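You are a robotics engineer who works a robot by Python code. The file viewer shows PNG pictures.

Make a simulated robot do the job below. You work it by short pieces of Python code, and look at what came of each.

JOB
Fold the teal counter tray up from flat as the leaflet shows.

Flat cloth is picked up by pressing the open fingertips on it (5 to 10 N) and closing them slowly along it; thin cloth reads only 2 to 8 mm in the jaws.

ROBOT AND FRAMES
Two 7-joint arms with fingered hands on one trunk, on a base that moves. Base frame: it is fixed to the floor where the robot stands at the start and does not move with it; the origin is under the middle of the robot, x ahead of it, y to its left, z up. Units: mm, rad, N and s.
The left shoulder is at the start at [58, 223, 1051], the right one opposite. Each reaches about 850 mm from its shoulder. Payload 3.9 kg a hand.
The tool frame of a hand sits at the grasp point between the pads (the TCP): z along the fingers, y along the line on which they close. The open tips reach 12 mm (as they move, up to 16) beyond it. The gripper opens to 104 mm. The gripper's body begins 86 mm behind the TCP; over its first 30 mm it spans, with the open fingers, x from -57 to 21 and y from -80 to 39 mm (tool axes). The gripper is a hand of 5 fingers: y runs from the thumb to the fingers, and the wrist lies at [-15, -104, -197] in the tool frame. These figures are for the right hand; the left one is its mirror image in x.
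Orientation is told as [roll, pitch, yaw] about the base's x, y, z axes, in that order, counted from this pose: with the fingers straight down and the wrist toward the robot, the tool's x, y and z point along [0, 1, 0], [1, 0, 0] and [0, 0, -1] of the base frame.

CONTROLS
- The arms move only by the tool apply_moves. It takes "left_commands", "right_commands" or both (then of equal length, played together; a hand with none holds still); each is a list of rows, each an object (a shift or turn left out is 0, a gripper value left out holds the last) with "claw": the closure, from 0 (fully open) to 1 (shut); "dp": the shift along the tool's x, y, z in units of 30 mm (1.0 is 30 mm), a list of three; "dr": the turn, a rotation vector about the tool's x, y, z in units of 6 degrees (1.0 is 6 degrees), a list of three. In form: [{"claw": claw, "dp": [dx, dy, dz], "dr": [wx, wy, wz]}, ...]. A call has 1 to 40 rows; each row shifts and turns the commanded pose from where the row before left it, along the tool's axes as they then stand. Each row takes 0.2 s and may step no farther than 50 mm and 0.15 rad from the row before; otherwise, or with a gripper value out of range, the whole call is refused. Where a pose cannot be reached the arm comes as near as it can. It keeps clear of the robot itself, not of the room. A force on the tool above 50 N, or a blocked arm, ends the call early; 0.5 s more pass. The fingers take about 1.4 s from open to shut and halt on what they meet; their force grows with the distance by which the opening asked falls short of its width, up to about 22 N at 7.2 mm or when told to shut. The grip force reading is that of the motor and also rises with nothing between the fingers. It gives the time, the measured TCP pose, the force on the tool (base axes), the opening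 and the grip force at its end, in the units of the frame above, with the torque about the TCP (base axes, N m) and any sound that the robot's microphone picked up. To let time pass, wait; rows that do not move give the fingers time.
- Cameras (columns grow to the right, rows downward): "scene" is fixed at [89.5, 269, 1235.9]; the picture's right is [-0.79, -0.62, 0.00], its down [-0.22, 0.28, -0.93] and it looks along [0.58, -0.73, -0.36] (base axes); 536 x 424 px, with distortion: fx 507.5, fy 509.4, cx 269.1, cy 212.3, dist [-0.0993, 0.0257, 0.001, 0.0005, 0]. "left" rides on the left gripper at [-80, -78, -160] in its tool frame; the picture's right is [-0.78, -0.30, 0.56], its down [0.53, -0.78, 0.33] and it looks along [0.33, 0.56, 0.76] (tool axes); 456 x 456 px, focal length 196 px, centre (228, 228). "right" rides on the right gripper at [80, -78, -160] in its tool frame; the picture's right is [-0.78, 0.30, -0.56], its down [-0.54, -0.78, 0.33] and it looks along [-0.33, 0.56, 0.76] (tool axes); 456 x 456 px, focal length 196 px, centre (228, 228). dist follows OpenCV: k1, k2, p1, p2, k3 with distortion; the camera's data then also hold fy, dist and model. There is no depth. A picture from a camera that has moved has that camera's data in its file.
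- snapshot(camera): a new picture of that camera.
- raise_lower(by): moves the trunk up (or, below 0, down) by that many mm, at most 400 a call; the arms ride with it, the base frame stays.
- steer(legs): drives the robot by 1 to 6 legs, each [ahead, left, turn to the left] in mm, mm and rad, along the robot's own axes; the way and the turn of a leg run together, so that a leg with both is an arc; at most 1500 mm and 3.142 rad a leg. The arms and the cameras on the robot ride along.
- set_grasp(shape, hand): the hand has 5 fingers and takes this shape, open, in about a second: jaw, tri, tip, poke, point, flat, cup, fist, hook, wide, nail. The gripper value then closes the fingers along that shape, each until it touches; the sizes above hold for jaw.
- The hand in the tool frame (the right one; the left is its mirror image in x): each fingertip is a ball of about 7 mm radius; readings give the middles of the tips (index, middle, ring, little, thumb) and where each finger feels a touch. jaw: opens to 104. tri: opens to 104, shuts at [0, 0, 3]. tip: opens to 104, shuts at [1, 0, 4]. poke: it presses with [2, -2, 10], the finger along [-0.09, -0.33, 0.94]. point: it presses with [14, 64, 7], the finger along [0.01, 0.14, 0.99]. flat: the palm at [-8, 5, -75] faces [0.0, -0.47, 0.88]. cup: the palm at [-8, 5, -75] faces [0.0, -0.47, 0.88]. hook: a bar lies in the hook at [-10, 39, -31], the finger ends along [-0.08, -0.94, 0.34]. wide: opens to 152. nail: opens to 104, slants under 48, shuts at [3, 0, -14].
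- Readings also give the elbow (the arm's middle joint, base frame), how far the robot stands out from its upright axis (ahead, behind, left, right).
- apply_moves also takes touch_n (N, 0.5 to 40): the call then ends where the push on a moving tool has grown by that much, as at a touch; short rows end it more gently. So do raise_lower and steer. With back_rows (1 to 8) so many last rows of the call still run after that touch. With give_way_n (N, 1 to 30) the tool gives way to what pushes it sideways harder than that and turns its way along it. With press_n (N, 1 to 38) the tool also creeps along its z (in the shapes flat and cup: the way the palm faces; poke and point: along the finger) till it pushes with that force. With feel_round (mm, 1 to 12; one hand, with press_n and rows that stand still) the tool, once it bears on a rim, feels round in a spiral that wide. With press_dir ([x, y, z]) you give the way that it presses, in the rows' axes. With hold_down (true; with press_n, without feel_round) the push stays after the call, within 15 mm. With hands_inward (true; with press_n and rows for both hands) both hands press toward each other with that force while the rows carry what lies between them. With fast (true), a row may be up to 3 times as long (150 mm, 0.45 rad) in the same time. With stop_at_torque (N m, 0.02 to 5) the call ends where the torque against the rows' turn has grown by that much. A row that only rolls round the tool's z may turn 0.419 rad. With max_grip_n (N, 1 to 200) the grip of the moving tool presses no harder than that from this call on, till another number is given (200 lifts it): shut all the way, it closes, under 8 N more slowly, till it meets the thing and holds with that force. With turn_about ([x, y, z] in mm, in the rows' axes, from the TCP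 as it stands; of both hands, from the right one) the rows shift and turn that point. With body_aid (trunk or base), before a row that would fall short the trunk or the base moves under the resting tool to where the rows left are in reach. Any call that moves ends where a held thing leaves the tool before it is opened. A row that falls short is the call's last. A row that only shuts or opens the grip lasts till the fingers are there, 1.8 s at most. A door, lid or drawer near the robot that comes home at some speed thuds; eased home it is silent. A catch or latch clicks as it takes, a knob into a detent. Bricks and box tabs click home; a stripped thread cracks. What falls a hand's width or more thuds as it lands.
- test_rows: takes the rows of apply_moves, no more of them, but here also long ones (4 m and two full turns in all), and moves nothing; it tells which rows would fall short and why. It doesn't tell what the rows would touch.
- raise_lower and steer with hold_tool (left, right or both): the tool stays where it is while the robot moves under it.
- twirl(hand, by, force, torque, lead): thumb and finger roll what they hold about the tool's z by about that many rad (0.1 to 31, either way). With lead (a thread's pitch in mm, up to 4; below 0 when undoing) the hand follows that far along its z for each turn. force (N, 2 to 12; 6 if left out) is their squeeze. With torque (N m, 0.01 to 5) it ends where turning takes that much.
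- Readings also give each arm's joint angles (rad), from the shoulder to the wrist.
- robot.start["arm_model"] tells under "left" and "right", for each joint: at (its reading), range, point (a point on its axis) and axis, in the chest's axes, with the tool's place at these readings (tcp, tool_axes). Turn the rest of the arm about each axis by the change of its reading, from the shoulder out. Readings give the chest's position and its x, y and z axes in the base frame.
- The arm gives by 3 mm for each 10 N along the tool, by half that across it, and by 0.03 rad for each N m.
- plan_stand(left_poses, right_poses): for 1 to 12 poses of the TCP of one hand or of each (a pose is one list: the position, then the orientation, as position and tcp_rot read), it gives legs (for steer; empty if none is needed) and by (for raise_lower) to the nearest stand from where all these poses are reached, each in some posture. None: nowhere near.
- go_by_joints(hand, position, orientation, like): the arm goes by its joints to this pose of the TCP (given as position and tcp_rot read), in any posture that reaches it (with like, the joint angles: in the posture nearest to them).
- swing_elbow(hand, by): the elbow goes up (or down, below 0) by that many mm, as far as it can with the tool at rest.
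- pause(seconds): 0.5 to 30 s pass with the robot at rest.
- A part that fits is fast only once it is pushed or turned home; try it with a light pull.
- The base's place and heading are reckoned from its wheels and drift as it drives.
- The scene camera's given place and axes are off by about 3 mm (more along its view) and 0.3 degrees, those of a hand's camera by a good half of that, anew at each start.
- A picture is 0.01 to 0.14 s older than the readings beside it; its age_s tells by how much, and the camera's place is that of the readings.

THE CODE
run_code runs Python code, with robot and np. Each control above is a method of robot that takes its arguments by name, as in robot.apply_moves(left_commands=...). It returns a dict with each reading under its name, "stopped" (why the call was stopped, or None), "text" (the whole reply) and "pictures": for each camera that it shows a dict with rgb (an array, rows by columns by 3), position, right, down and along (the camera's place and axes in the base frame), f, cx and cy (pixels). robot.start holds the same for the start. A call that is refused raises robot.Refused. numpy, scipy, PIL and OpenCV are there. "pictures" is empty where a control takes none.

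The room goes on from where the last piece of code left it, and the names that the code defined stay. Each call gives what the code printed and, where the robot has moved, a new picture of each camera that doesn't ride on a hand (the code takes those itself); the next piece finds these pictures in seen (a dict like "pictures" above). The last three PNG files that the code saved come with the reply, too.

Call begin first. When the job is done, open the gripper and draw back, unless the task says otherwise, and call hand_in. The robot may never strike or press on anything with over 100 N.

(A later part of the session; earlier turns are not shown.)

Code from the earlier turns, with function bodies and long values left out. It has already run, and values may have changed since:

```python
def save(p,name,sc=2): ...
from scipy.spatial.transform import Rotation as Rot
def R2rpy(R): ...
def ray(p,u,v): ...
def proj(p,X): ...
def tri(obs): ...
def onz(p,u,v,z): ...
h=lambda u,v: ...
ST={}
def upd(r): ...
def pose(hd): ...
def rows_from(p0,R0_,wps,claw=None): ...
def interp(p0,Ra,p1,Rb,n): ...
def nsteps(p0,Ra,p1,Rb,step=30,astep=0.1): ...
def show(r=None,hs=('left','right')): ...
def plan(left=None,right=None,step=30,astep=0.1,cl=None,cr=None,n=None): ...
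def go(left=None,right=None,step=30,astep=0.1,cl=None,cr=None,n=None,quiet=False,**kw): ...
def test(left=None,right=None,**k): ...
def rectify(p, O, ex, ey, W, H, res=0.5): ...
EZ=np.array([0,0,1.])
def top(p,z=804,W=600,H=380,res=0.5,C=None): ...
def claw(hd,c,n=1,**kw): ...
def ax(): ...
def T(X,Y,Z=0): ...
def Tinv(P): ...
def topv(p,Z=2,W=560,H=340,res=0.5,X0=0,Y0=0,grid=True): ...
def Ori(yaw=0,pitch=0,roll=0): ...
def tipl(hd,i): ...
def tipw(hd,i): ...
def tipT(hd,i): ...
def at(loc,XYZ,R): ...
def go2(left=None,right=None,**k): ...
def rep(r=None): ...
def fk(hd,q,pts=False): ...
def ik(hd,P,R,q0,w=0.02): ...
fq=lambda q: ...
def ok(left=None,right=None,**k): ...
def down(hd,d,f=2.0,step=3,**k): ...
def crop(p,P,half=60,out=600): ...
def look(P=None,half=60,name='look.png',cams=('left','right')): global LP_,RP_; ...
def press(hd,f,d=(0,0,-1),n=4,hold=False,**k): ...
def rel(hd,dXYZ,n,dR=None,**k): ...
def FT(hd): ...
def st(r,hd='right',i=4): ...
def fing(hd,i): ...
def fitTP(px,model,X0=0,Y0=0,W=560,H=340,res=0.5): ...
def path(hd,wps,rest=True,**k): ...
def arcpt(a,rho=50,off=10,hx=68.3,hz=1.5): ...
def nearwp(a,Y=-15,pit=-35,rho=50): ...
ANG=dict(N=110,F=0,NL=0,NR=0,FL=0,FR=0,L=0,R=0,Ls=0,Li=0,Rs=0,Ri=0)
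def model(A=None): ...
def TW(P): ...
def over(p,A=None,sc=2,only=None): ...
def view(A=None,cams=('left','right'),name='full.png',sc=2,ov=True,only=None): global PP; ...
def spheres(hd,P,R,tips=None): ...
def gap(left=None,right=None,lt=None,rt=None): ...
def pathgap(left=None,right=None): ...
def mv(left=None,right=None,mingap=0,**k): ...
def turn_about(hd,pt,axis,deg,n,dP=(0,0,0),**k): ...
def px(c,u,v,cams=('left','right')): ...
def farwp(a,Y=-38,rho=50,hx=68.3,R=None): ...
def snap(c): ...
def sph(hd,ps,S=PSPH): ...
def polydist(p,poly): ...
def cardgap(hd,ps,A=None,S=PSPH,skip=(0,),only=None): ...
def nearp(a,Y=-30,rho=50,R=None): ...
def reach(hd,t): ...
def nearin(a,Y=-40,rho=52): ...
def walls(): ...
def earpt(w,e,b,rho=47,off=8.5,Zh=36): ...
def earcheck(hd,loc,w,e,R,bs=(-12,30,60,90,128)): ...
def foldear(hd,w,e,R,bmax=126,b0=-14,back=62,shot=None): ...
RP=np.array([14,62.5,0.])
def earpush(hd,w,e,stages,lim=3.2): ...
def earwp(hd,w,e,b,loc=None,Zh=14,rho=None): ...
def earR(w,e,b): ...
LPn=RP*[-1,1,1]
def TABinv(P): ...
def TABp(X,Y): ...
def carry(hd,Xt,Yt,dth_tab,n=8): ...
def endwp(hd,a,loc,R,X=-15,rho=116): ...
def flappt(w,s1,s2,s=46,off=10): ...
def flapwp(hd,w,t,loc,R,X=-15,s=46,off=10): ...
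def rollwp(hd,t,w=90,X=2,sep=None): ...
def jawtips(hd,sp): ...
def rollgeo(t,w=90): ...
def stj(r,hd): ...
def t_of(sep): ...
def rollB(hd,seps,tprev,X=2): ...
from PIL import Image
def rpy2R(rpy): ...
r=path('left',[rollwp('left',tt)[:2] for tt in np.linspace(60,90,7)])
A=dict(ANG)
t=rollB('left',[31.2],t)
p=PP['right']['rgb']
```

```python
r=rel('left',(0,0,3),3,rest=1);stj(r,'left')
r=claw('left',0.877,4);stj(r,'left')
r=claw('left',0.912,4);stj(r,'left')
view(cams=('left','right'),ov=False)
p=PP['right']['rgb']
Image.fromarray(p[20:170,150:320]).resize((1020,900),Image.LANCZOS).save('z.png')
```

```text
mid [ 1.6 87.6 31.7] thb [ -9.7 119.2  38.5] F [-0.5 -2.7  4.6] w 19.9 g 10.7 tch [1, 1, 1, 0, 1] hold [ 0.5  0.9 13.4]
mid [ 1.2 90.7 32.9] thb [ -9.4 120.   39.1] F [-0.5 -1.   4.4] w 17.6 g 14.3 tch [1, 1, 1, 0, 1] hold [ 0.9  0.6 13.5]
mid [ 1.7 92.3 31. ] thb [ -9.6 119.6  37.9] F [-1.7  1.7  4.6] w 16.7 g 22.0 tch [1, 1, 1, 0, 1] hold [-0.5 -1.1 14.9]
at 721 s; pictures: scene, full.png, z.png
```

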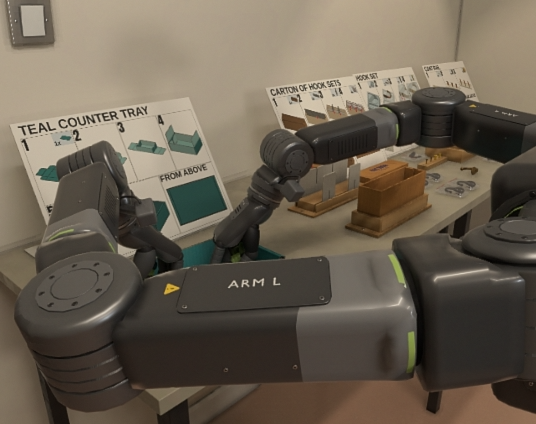

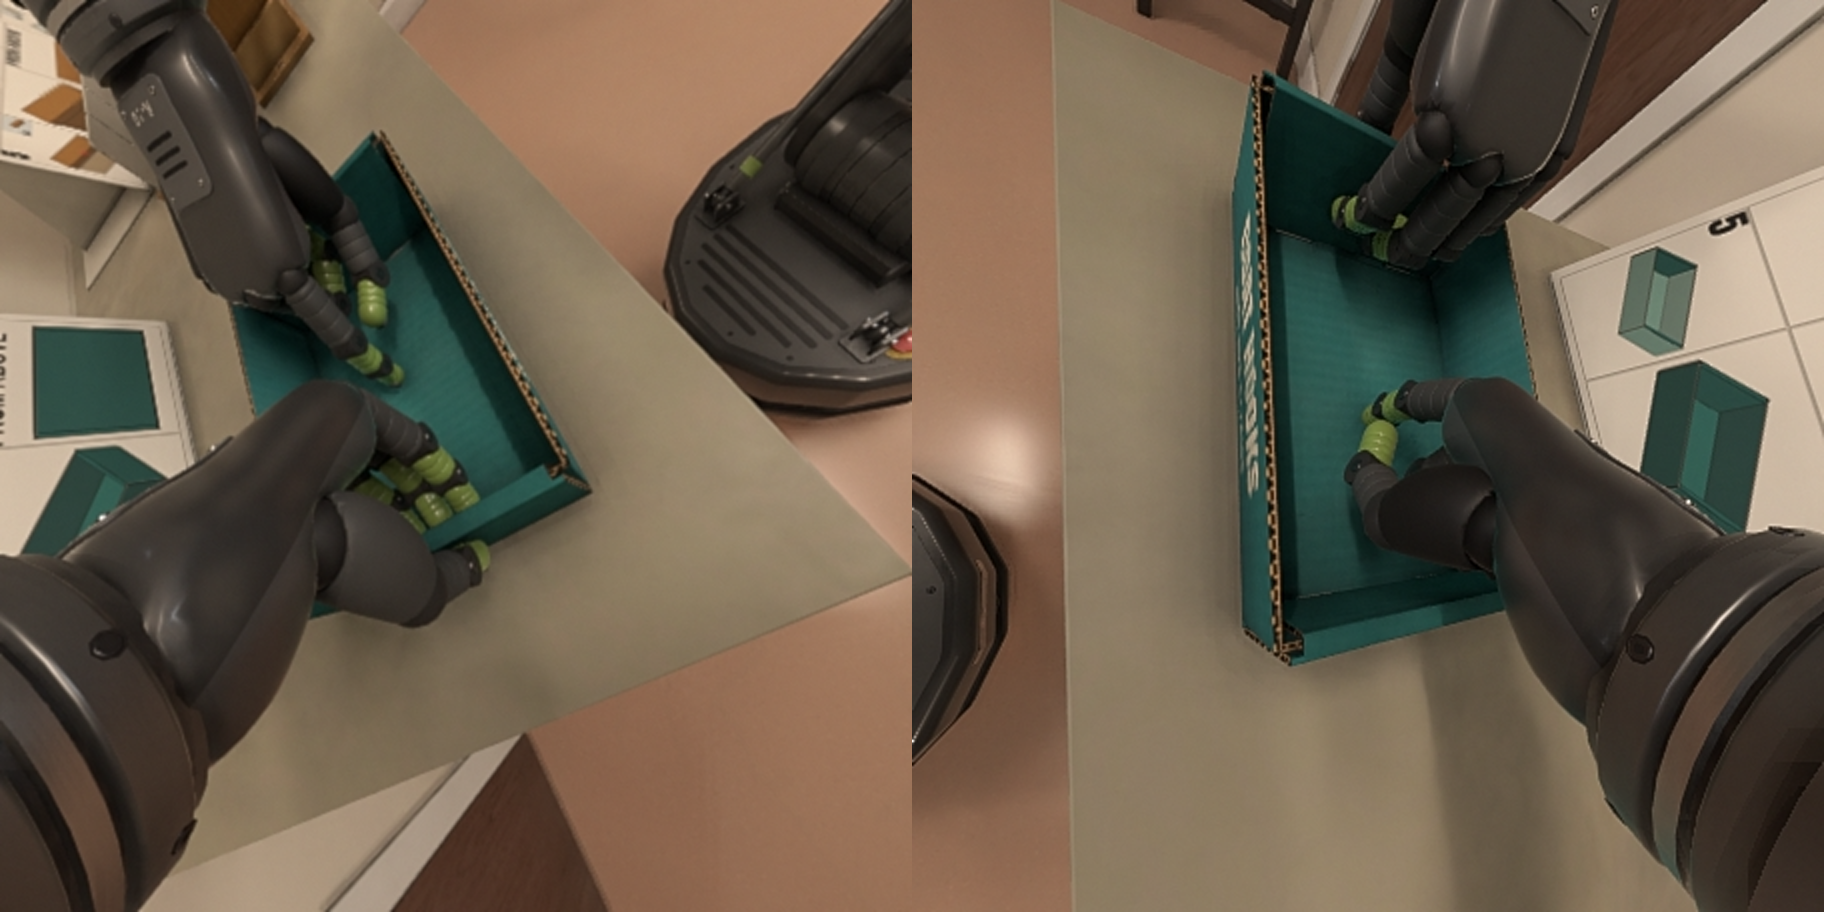

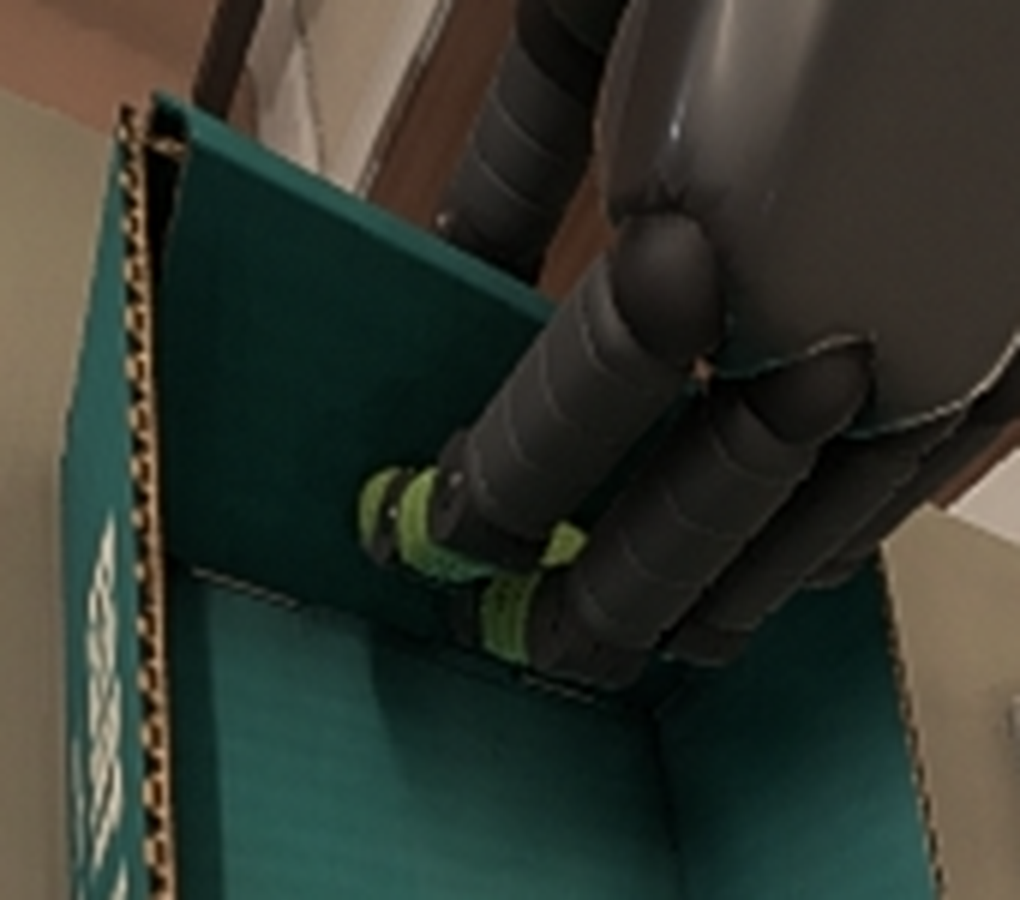

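```python
ex,ey=ax()
def tiltpinch(hd,deg,dP=(0,0,0),n=4):
    P,R=pose(hd);pt=P+R@np.array(ST[hd+'_fingertips'][4]);ex,ey=ax();wps=[]
    for i in range(1,n+1):
        Q=Rot.from_rotvec(ex*np.radians(deg)*i/n).as_matrix()
        wps.append((pt+Q@(P-pt)+(ex*dP[0]+ey*dP[1]+EZ*dP[2])*i/n,Q@R))
    r=path(hd,wps);stj(r,hd);return r
r=tiltpinch('left',-4,(0,0,1))
view(cams=('left','right'),ov=False)
p=PP['right']['rgb']
Image.fromarray(p[20:170,150:320]).resize((1020,900),Image.LANCZOS).save('z.png')
```

```text
mid [ 1.2 95.1 33.8] thb [-10.5 119.6  37.8] F [-1.7  2.   0.6] w 14.9 g 17.1 tch [1, 1, 1, 0, 1] hold [ 0.2 -1.7 14. ]
at 723 s; pictures: scene, full.png, z.png
```

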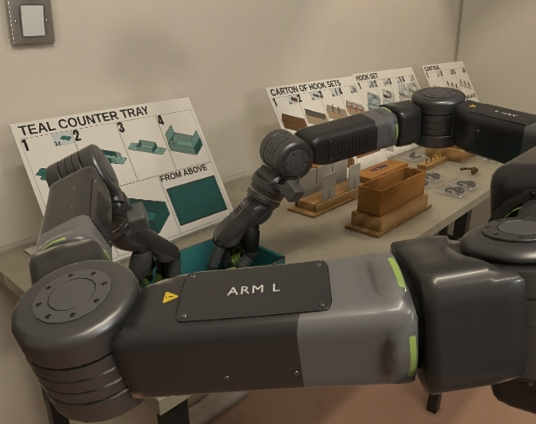

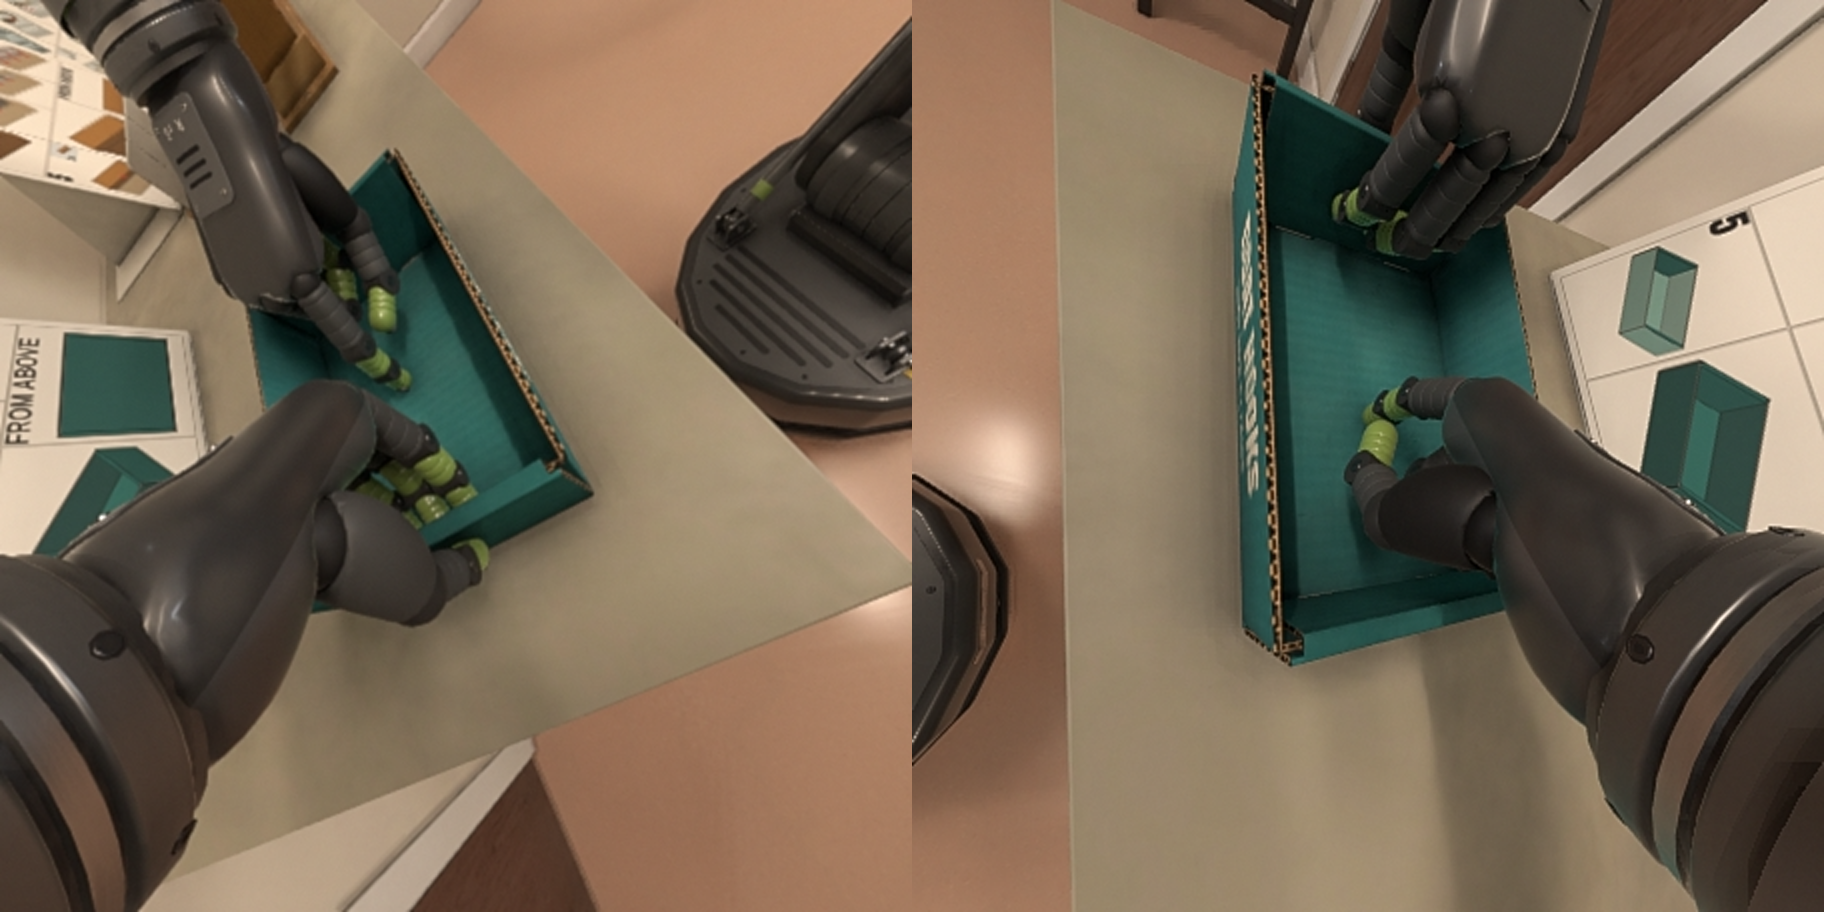

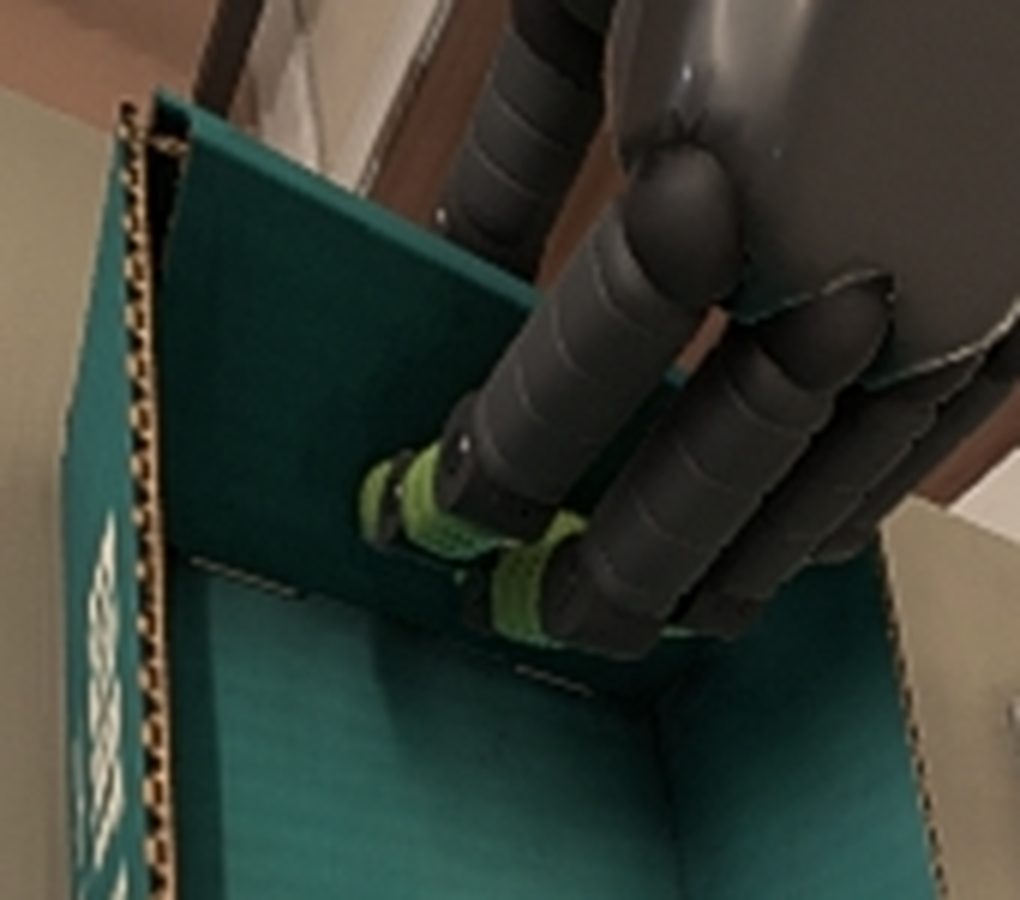

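```python
r=claw('left',0.95,4);stj(r,'left')
r=claw('left',1.0,4);stj(r,'left')
view(cams=('left','right'),ov=False)
p=PP['right']['rgb']
Image.fromarray(p[20:170,150:320]).resize((1020,900),Image.LANCZOS).save('z.png')
```

```text
mid [ 1.1 99.1 34.3] thb [ -9.7 117.8  38.6] F [-0.8  4.4  0.1] w 13.0 g 21.9 tch [1, 1, 1, 0, 1] hold [-1.1 -1.7 14.2]
mid [ 1.1 99.1 34.3] thb [ -8.9 117.3  36.7] F [-1.8  4.   0.6] w 12.3 g 22.0 tch [1, 1, 1, 0, 1] hold [-1.6 -1.8 14.1]
at 725 s; pictures: scene, full.png, z.png
```

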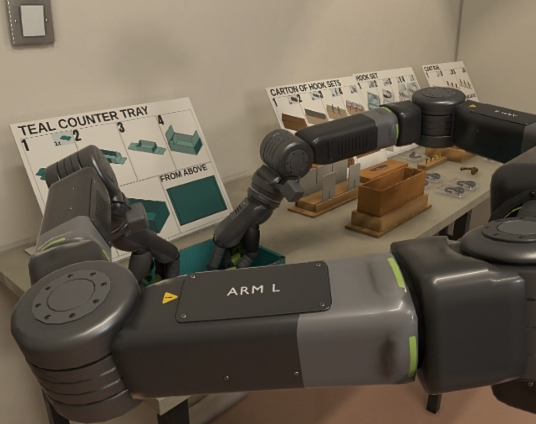

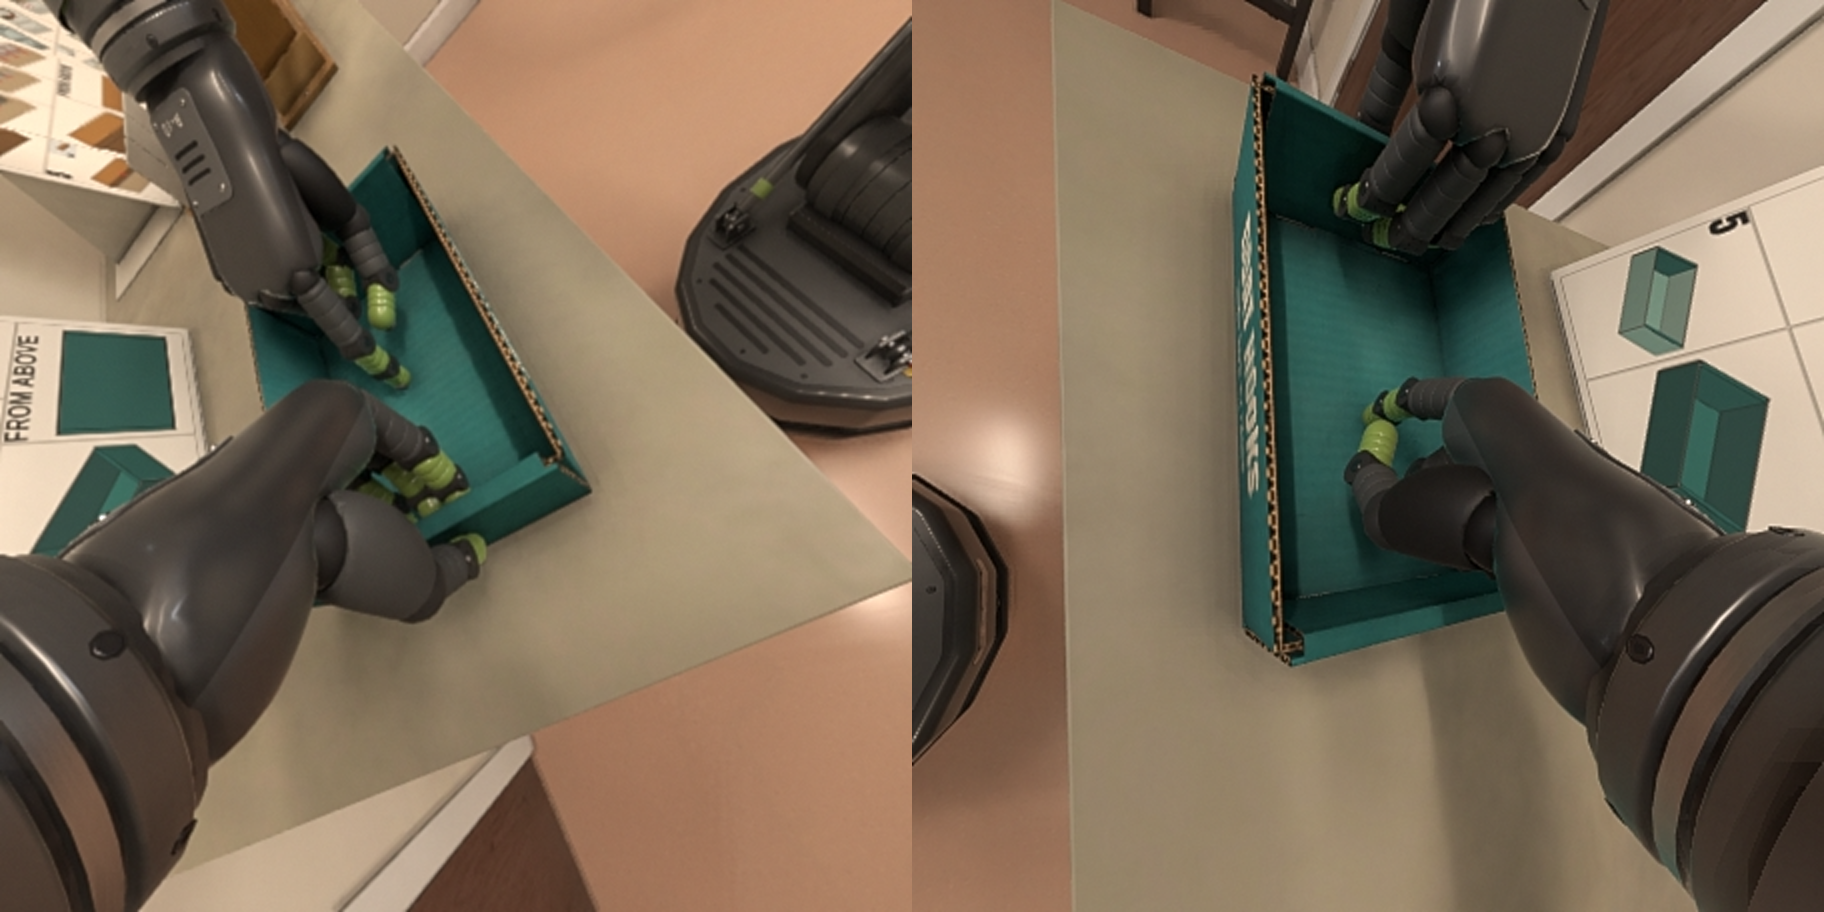

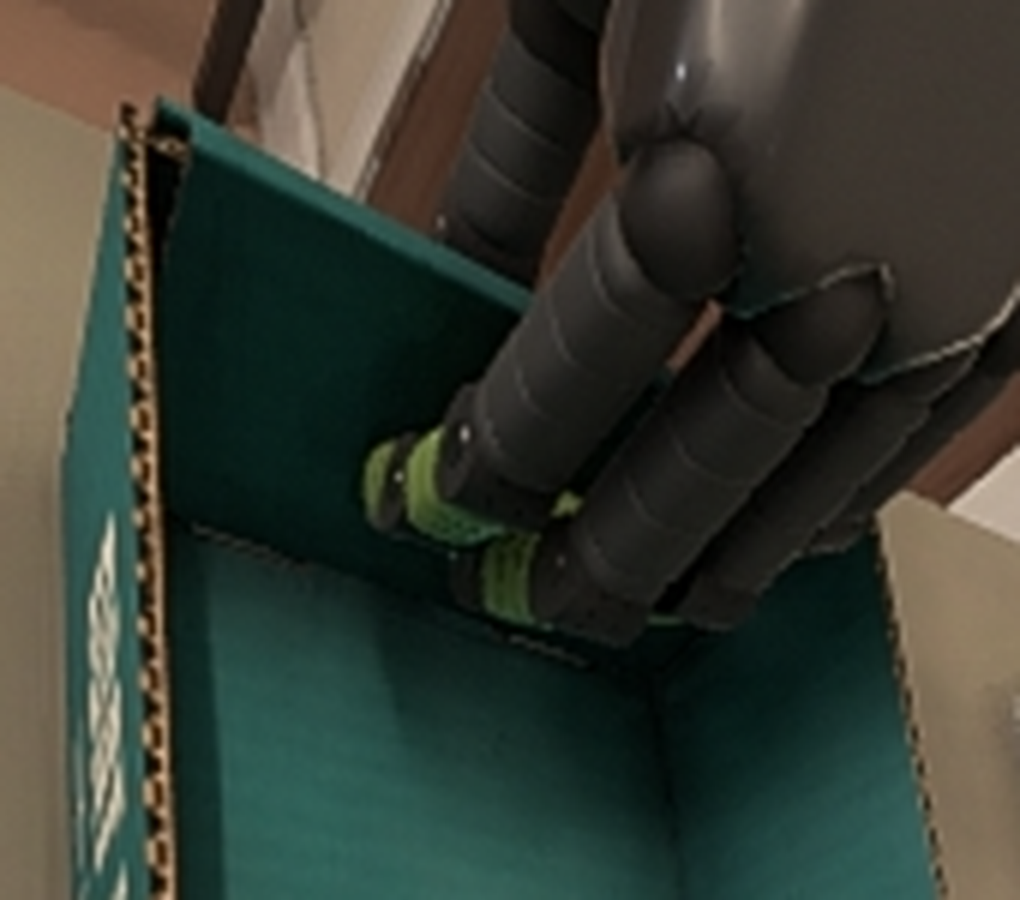

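```python
r=tiltpinch('left',5,(0,2,-1.5))
p1=snap('right')['rgb']
for c in (0.92,0.88,0.84,0.80,0.72,0.62):
    r=claw('left',c,3);stj(r,'left')
view(cams=('left','right'),ov=False)
p=PP['right']['rgb']
Image.fromarray(np.hstack([p1[20:170,150:320],p[20:170,150:320]])).resize((1700,750),Image.LANCZOS).save('z.png')
```

```text
mid [ 1.1 99.4 33.4] thb [ -8.9 117.4  37.4] F [-2.   1.1  3. ] w 12.1 g 21.6 tch [1, 1, 1, 0, 1] hold [ 0.4 -2.8 14.8]
mid [ 2.4 98.5 33. ] thb [ -8.6 119.   38.3] F [-1.3  1.2  3.3] w 9.9 g 7.8 tch [1, 1, 1, 0, 1] hold [-0.4 -0.6 13.3]
  >> heard: click, click
mid [ 1.8 95.6 30.5] thb [ -8.9 120.5  37.2] F [ 0.5 -0.2  0.1] w 10.9 g 0.1 tch [1, 0, 1, 0, 0] hold [-1.  -1.5 13.6]
  >> heard: click, click
mid [ 3.2 94.4 30. ] thb [ -9.4 123.3  37.7] F [ 0.9 -0.5  0.2] w 16.3 g 0.0 tch None hold [-0.6 -1.6 15.1]
mid [ 2.4 91.9 29.9] thb [ -9.6 125.6  38.7] F [ 0.6 -0.6  0.5] w 20.8 g 0.0 tch None hold [ 0.3 -2.7 14.6]
mid [ 1.9 87.6 27.3] thb [-10.3 130.5  39.1] F [0.9 0.1 0.2] w 28.4 g 0.2 tch None hold [ 0.1 -0.8 12.9]
mid [ 2.7 82.2 27.4] thb [-10.3 135.1  41.2] F [ 0.8 -0.7  0. ] w 38.6 g 0.0 tch None hold [-0.2 -3.1 13.8]
at 733 s; pictures: scene, full.png, z.png
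```

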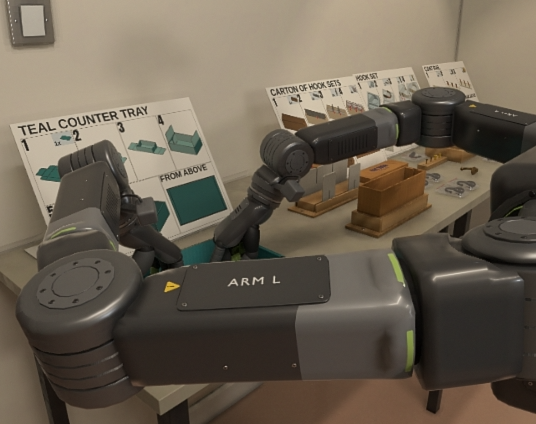

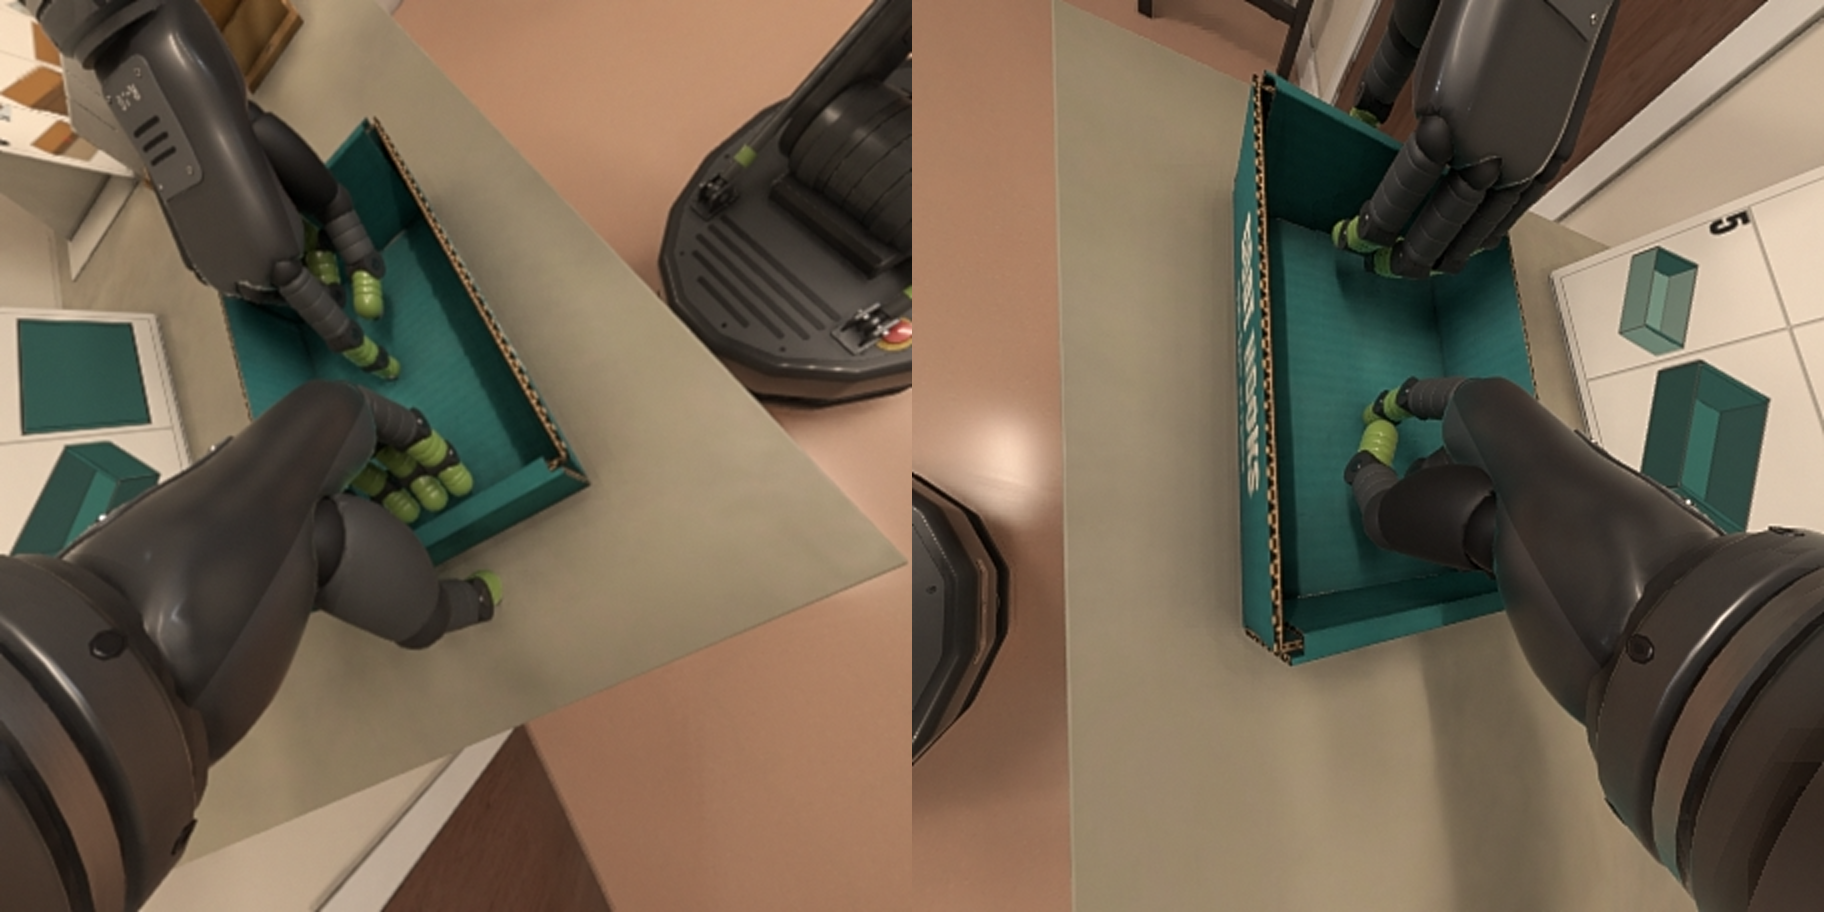

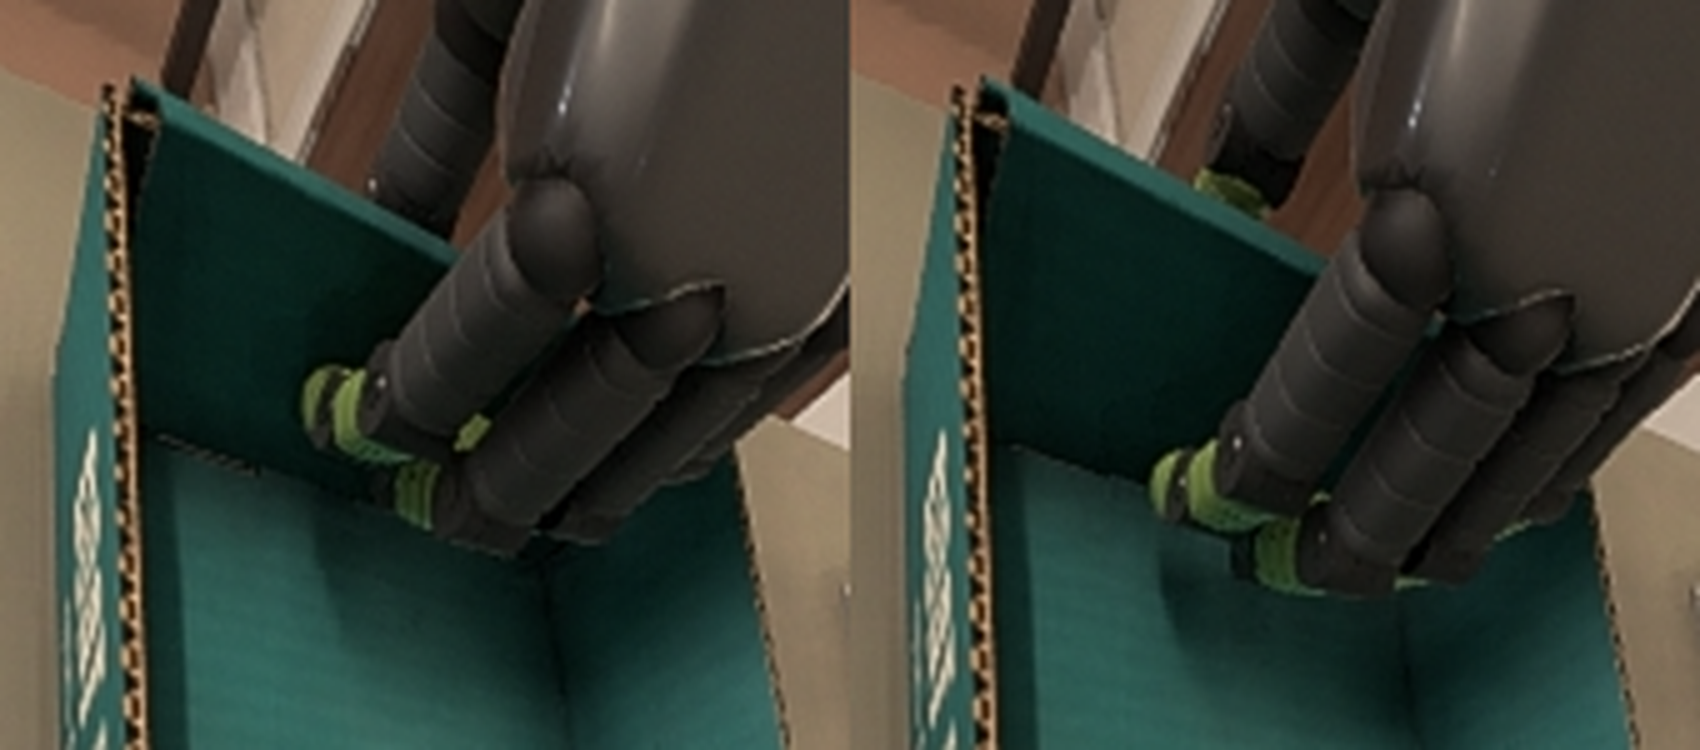

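```python
ANG.update(L=90,Ls=90,Li=90)
r=rel('left',(0,0,85),8,rest=1);stj(r,'left')
r=rel('left',(0,30,15),3,rest=1);stj(r,'left')
view(cams=('left','right'),ov=False)
p=PP['right']['rgb']
Image.fromarray(p[20:170,150:320]).resize((1020,900),Image.LANCZOS).save('z.png')
```

```text
mid [  3.1  83.8 111.3] thb [ -9.9 136.7 125.1] F [ 0.4  0.1 -0.3] w 38.6 g 0.1 tch None hold [-0.8 -1.5 14. ]
mid [  1.6 113.3 125.9] thb [-11.5 166.3 139.7] F [0.2 0.7 0.4] w 38.6 g 0.0 tch None hold [-1.5 -1.  13.6]
at 737 s; pictures: scene, full.png, z.png
```

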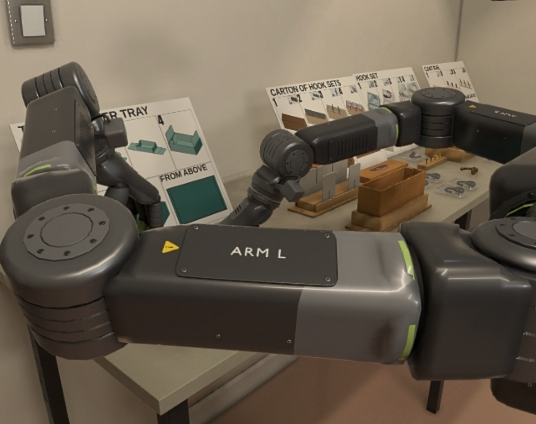

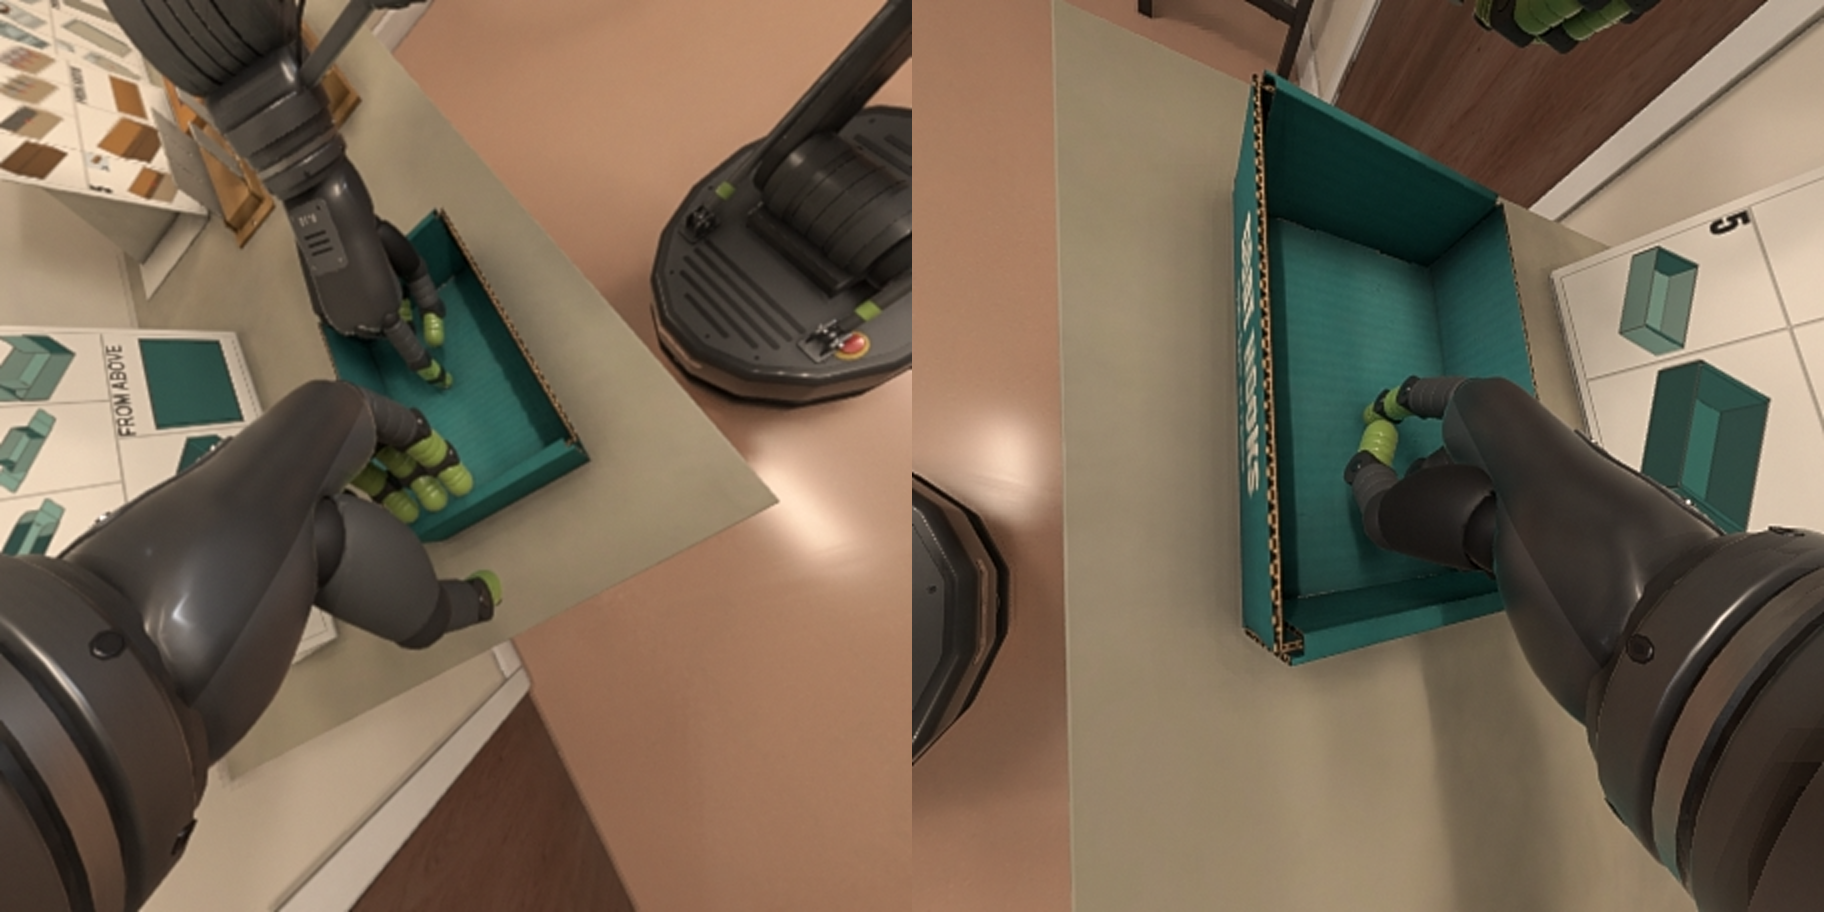

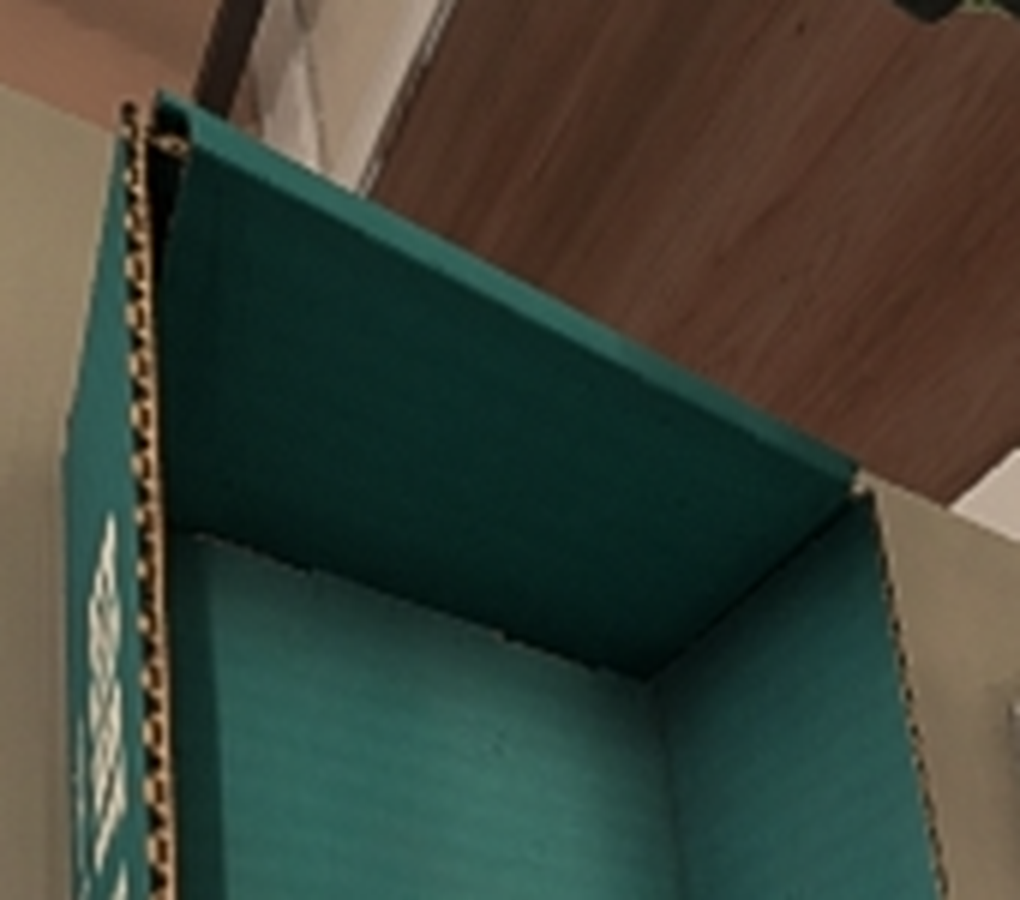

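```python
r=rel('right',(0,0,30),5,rest=1);st(r,'right',0)
r=rel('right',(0,-20,95),6,rest=1);st(r,'right',0)
view(ANG,cams=('left','right'),ov=False)
for c in ('left','right'): print(c,Tinv(PP[c]['position']))
```

```text
right tip [  6.1 -16.9  28.8] loc [12.6 62.6  0.1] F [ 0.2 -0.3 -1.1] touch None
right tip [  4.2 -35.7 121.4] loc [12.6 62.6  0.1] F [-0.4  0.2  0.1] touch None
left [-89.7 176.7 305.1]
right [-109.7  -92.1  302. ]
at 741 s; pictures: scene, full.png
```

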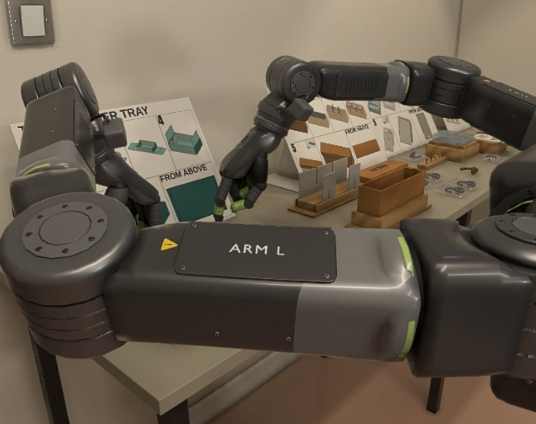

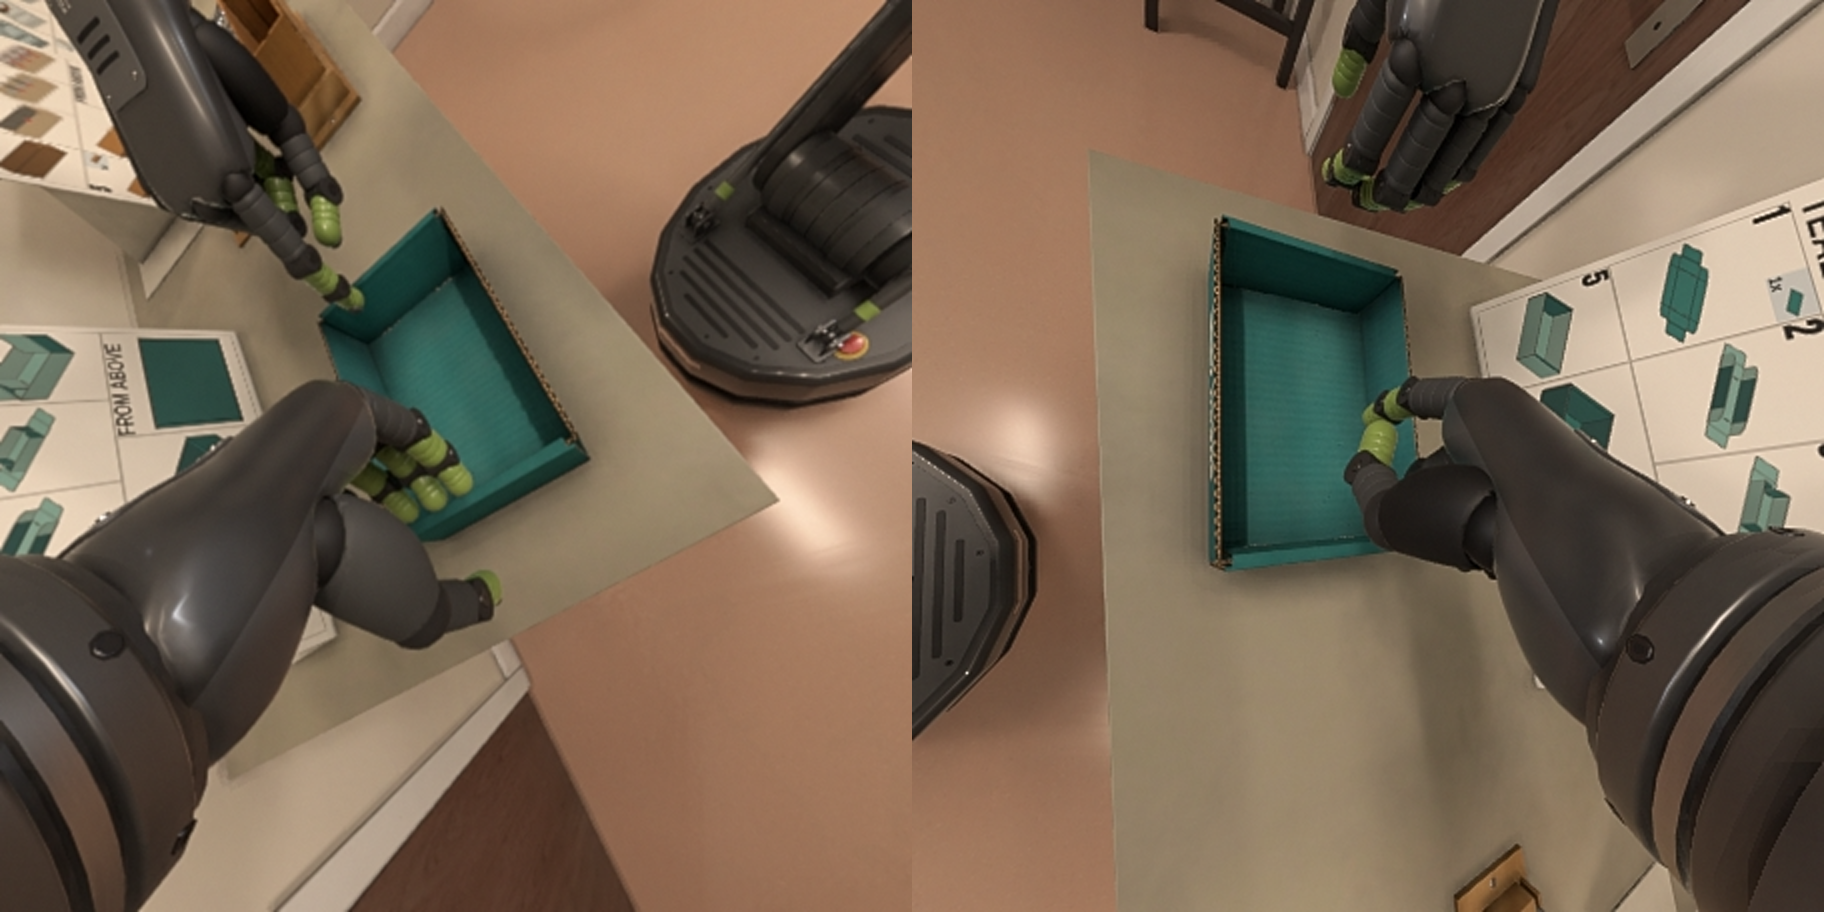

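```python
Rr=Ori(58,11)
def spinepress(hd,X,Y,Rr,f=10):
    loc=RP if hd=='right' else LPn
    r=mv(**{hd:at(loc,(X,Y,84),Rr)},step=20);st(r,hd,0)
    r=rel(hd,(0,0,-14),14,touch_n=1.5);st(r,hd,0)
    P,R=pose(hd);print('nominal tip',Tinv(P+R@np.array(loc)))
    r=press(hd,f,n=10);st(r,hd,0)
    P,R=pose(hd);print('nominal tip',Tinv(P+R@np.array(loc)),[Tinv(P+R@np.array(t_)) for t_ in (r.get(hd+'_touch') or []) if t_ is not None])
    return r
pa=snap('left')['rgb']
r=mv(right=at(RP,(0,-108,110),Rr),step=20)
r=spinepress('right',0,-108,Rr,10)
pb=snap('left')['rgb']
Image.fromarray(np.hstack([pa[95:195,150:250],pb[95:195,150:250]])).resize((1600,800),Image.LANCZOS).save('z.png')
```

```text
right tip [   2.  -107.7   84.9] loc [12.6 62.6  0.1] F [ 0.4 -0.9  1.3] touch None
STOPPED stopped in row 14 (right hand): the force on the tool changed by as much as was asked; the
  >> heard: click, click
right tip [   1.6 -107.3   73. ] loc [14.3 63.7 -0.5] F [-1.  -0.8  1.6] touch [[13.0, 62.6, 6.3], None, None, None, None]
nominal tip [   1.2 -108.5   72.7]
right tip [   1.7 -110.2   46.4] loc [13.3 62.1 -0.8] F [-0.9 -0.3 -0.9] touch None
nominal tip [   1.3 -109.6   45.5] []
at 750 s; pictures: scene, z.png
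```

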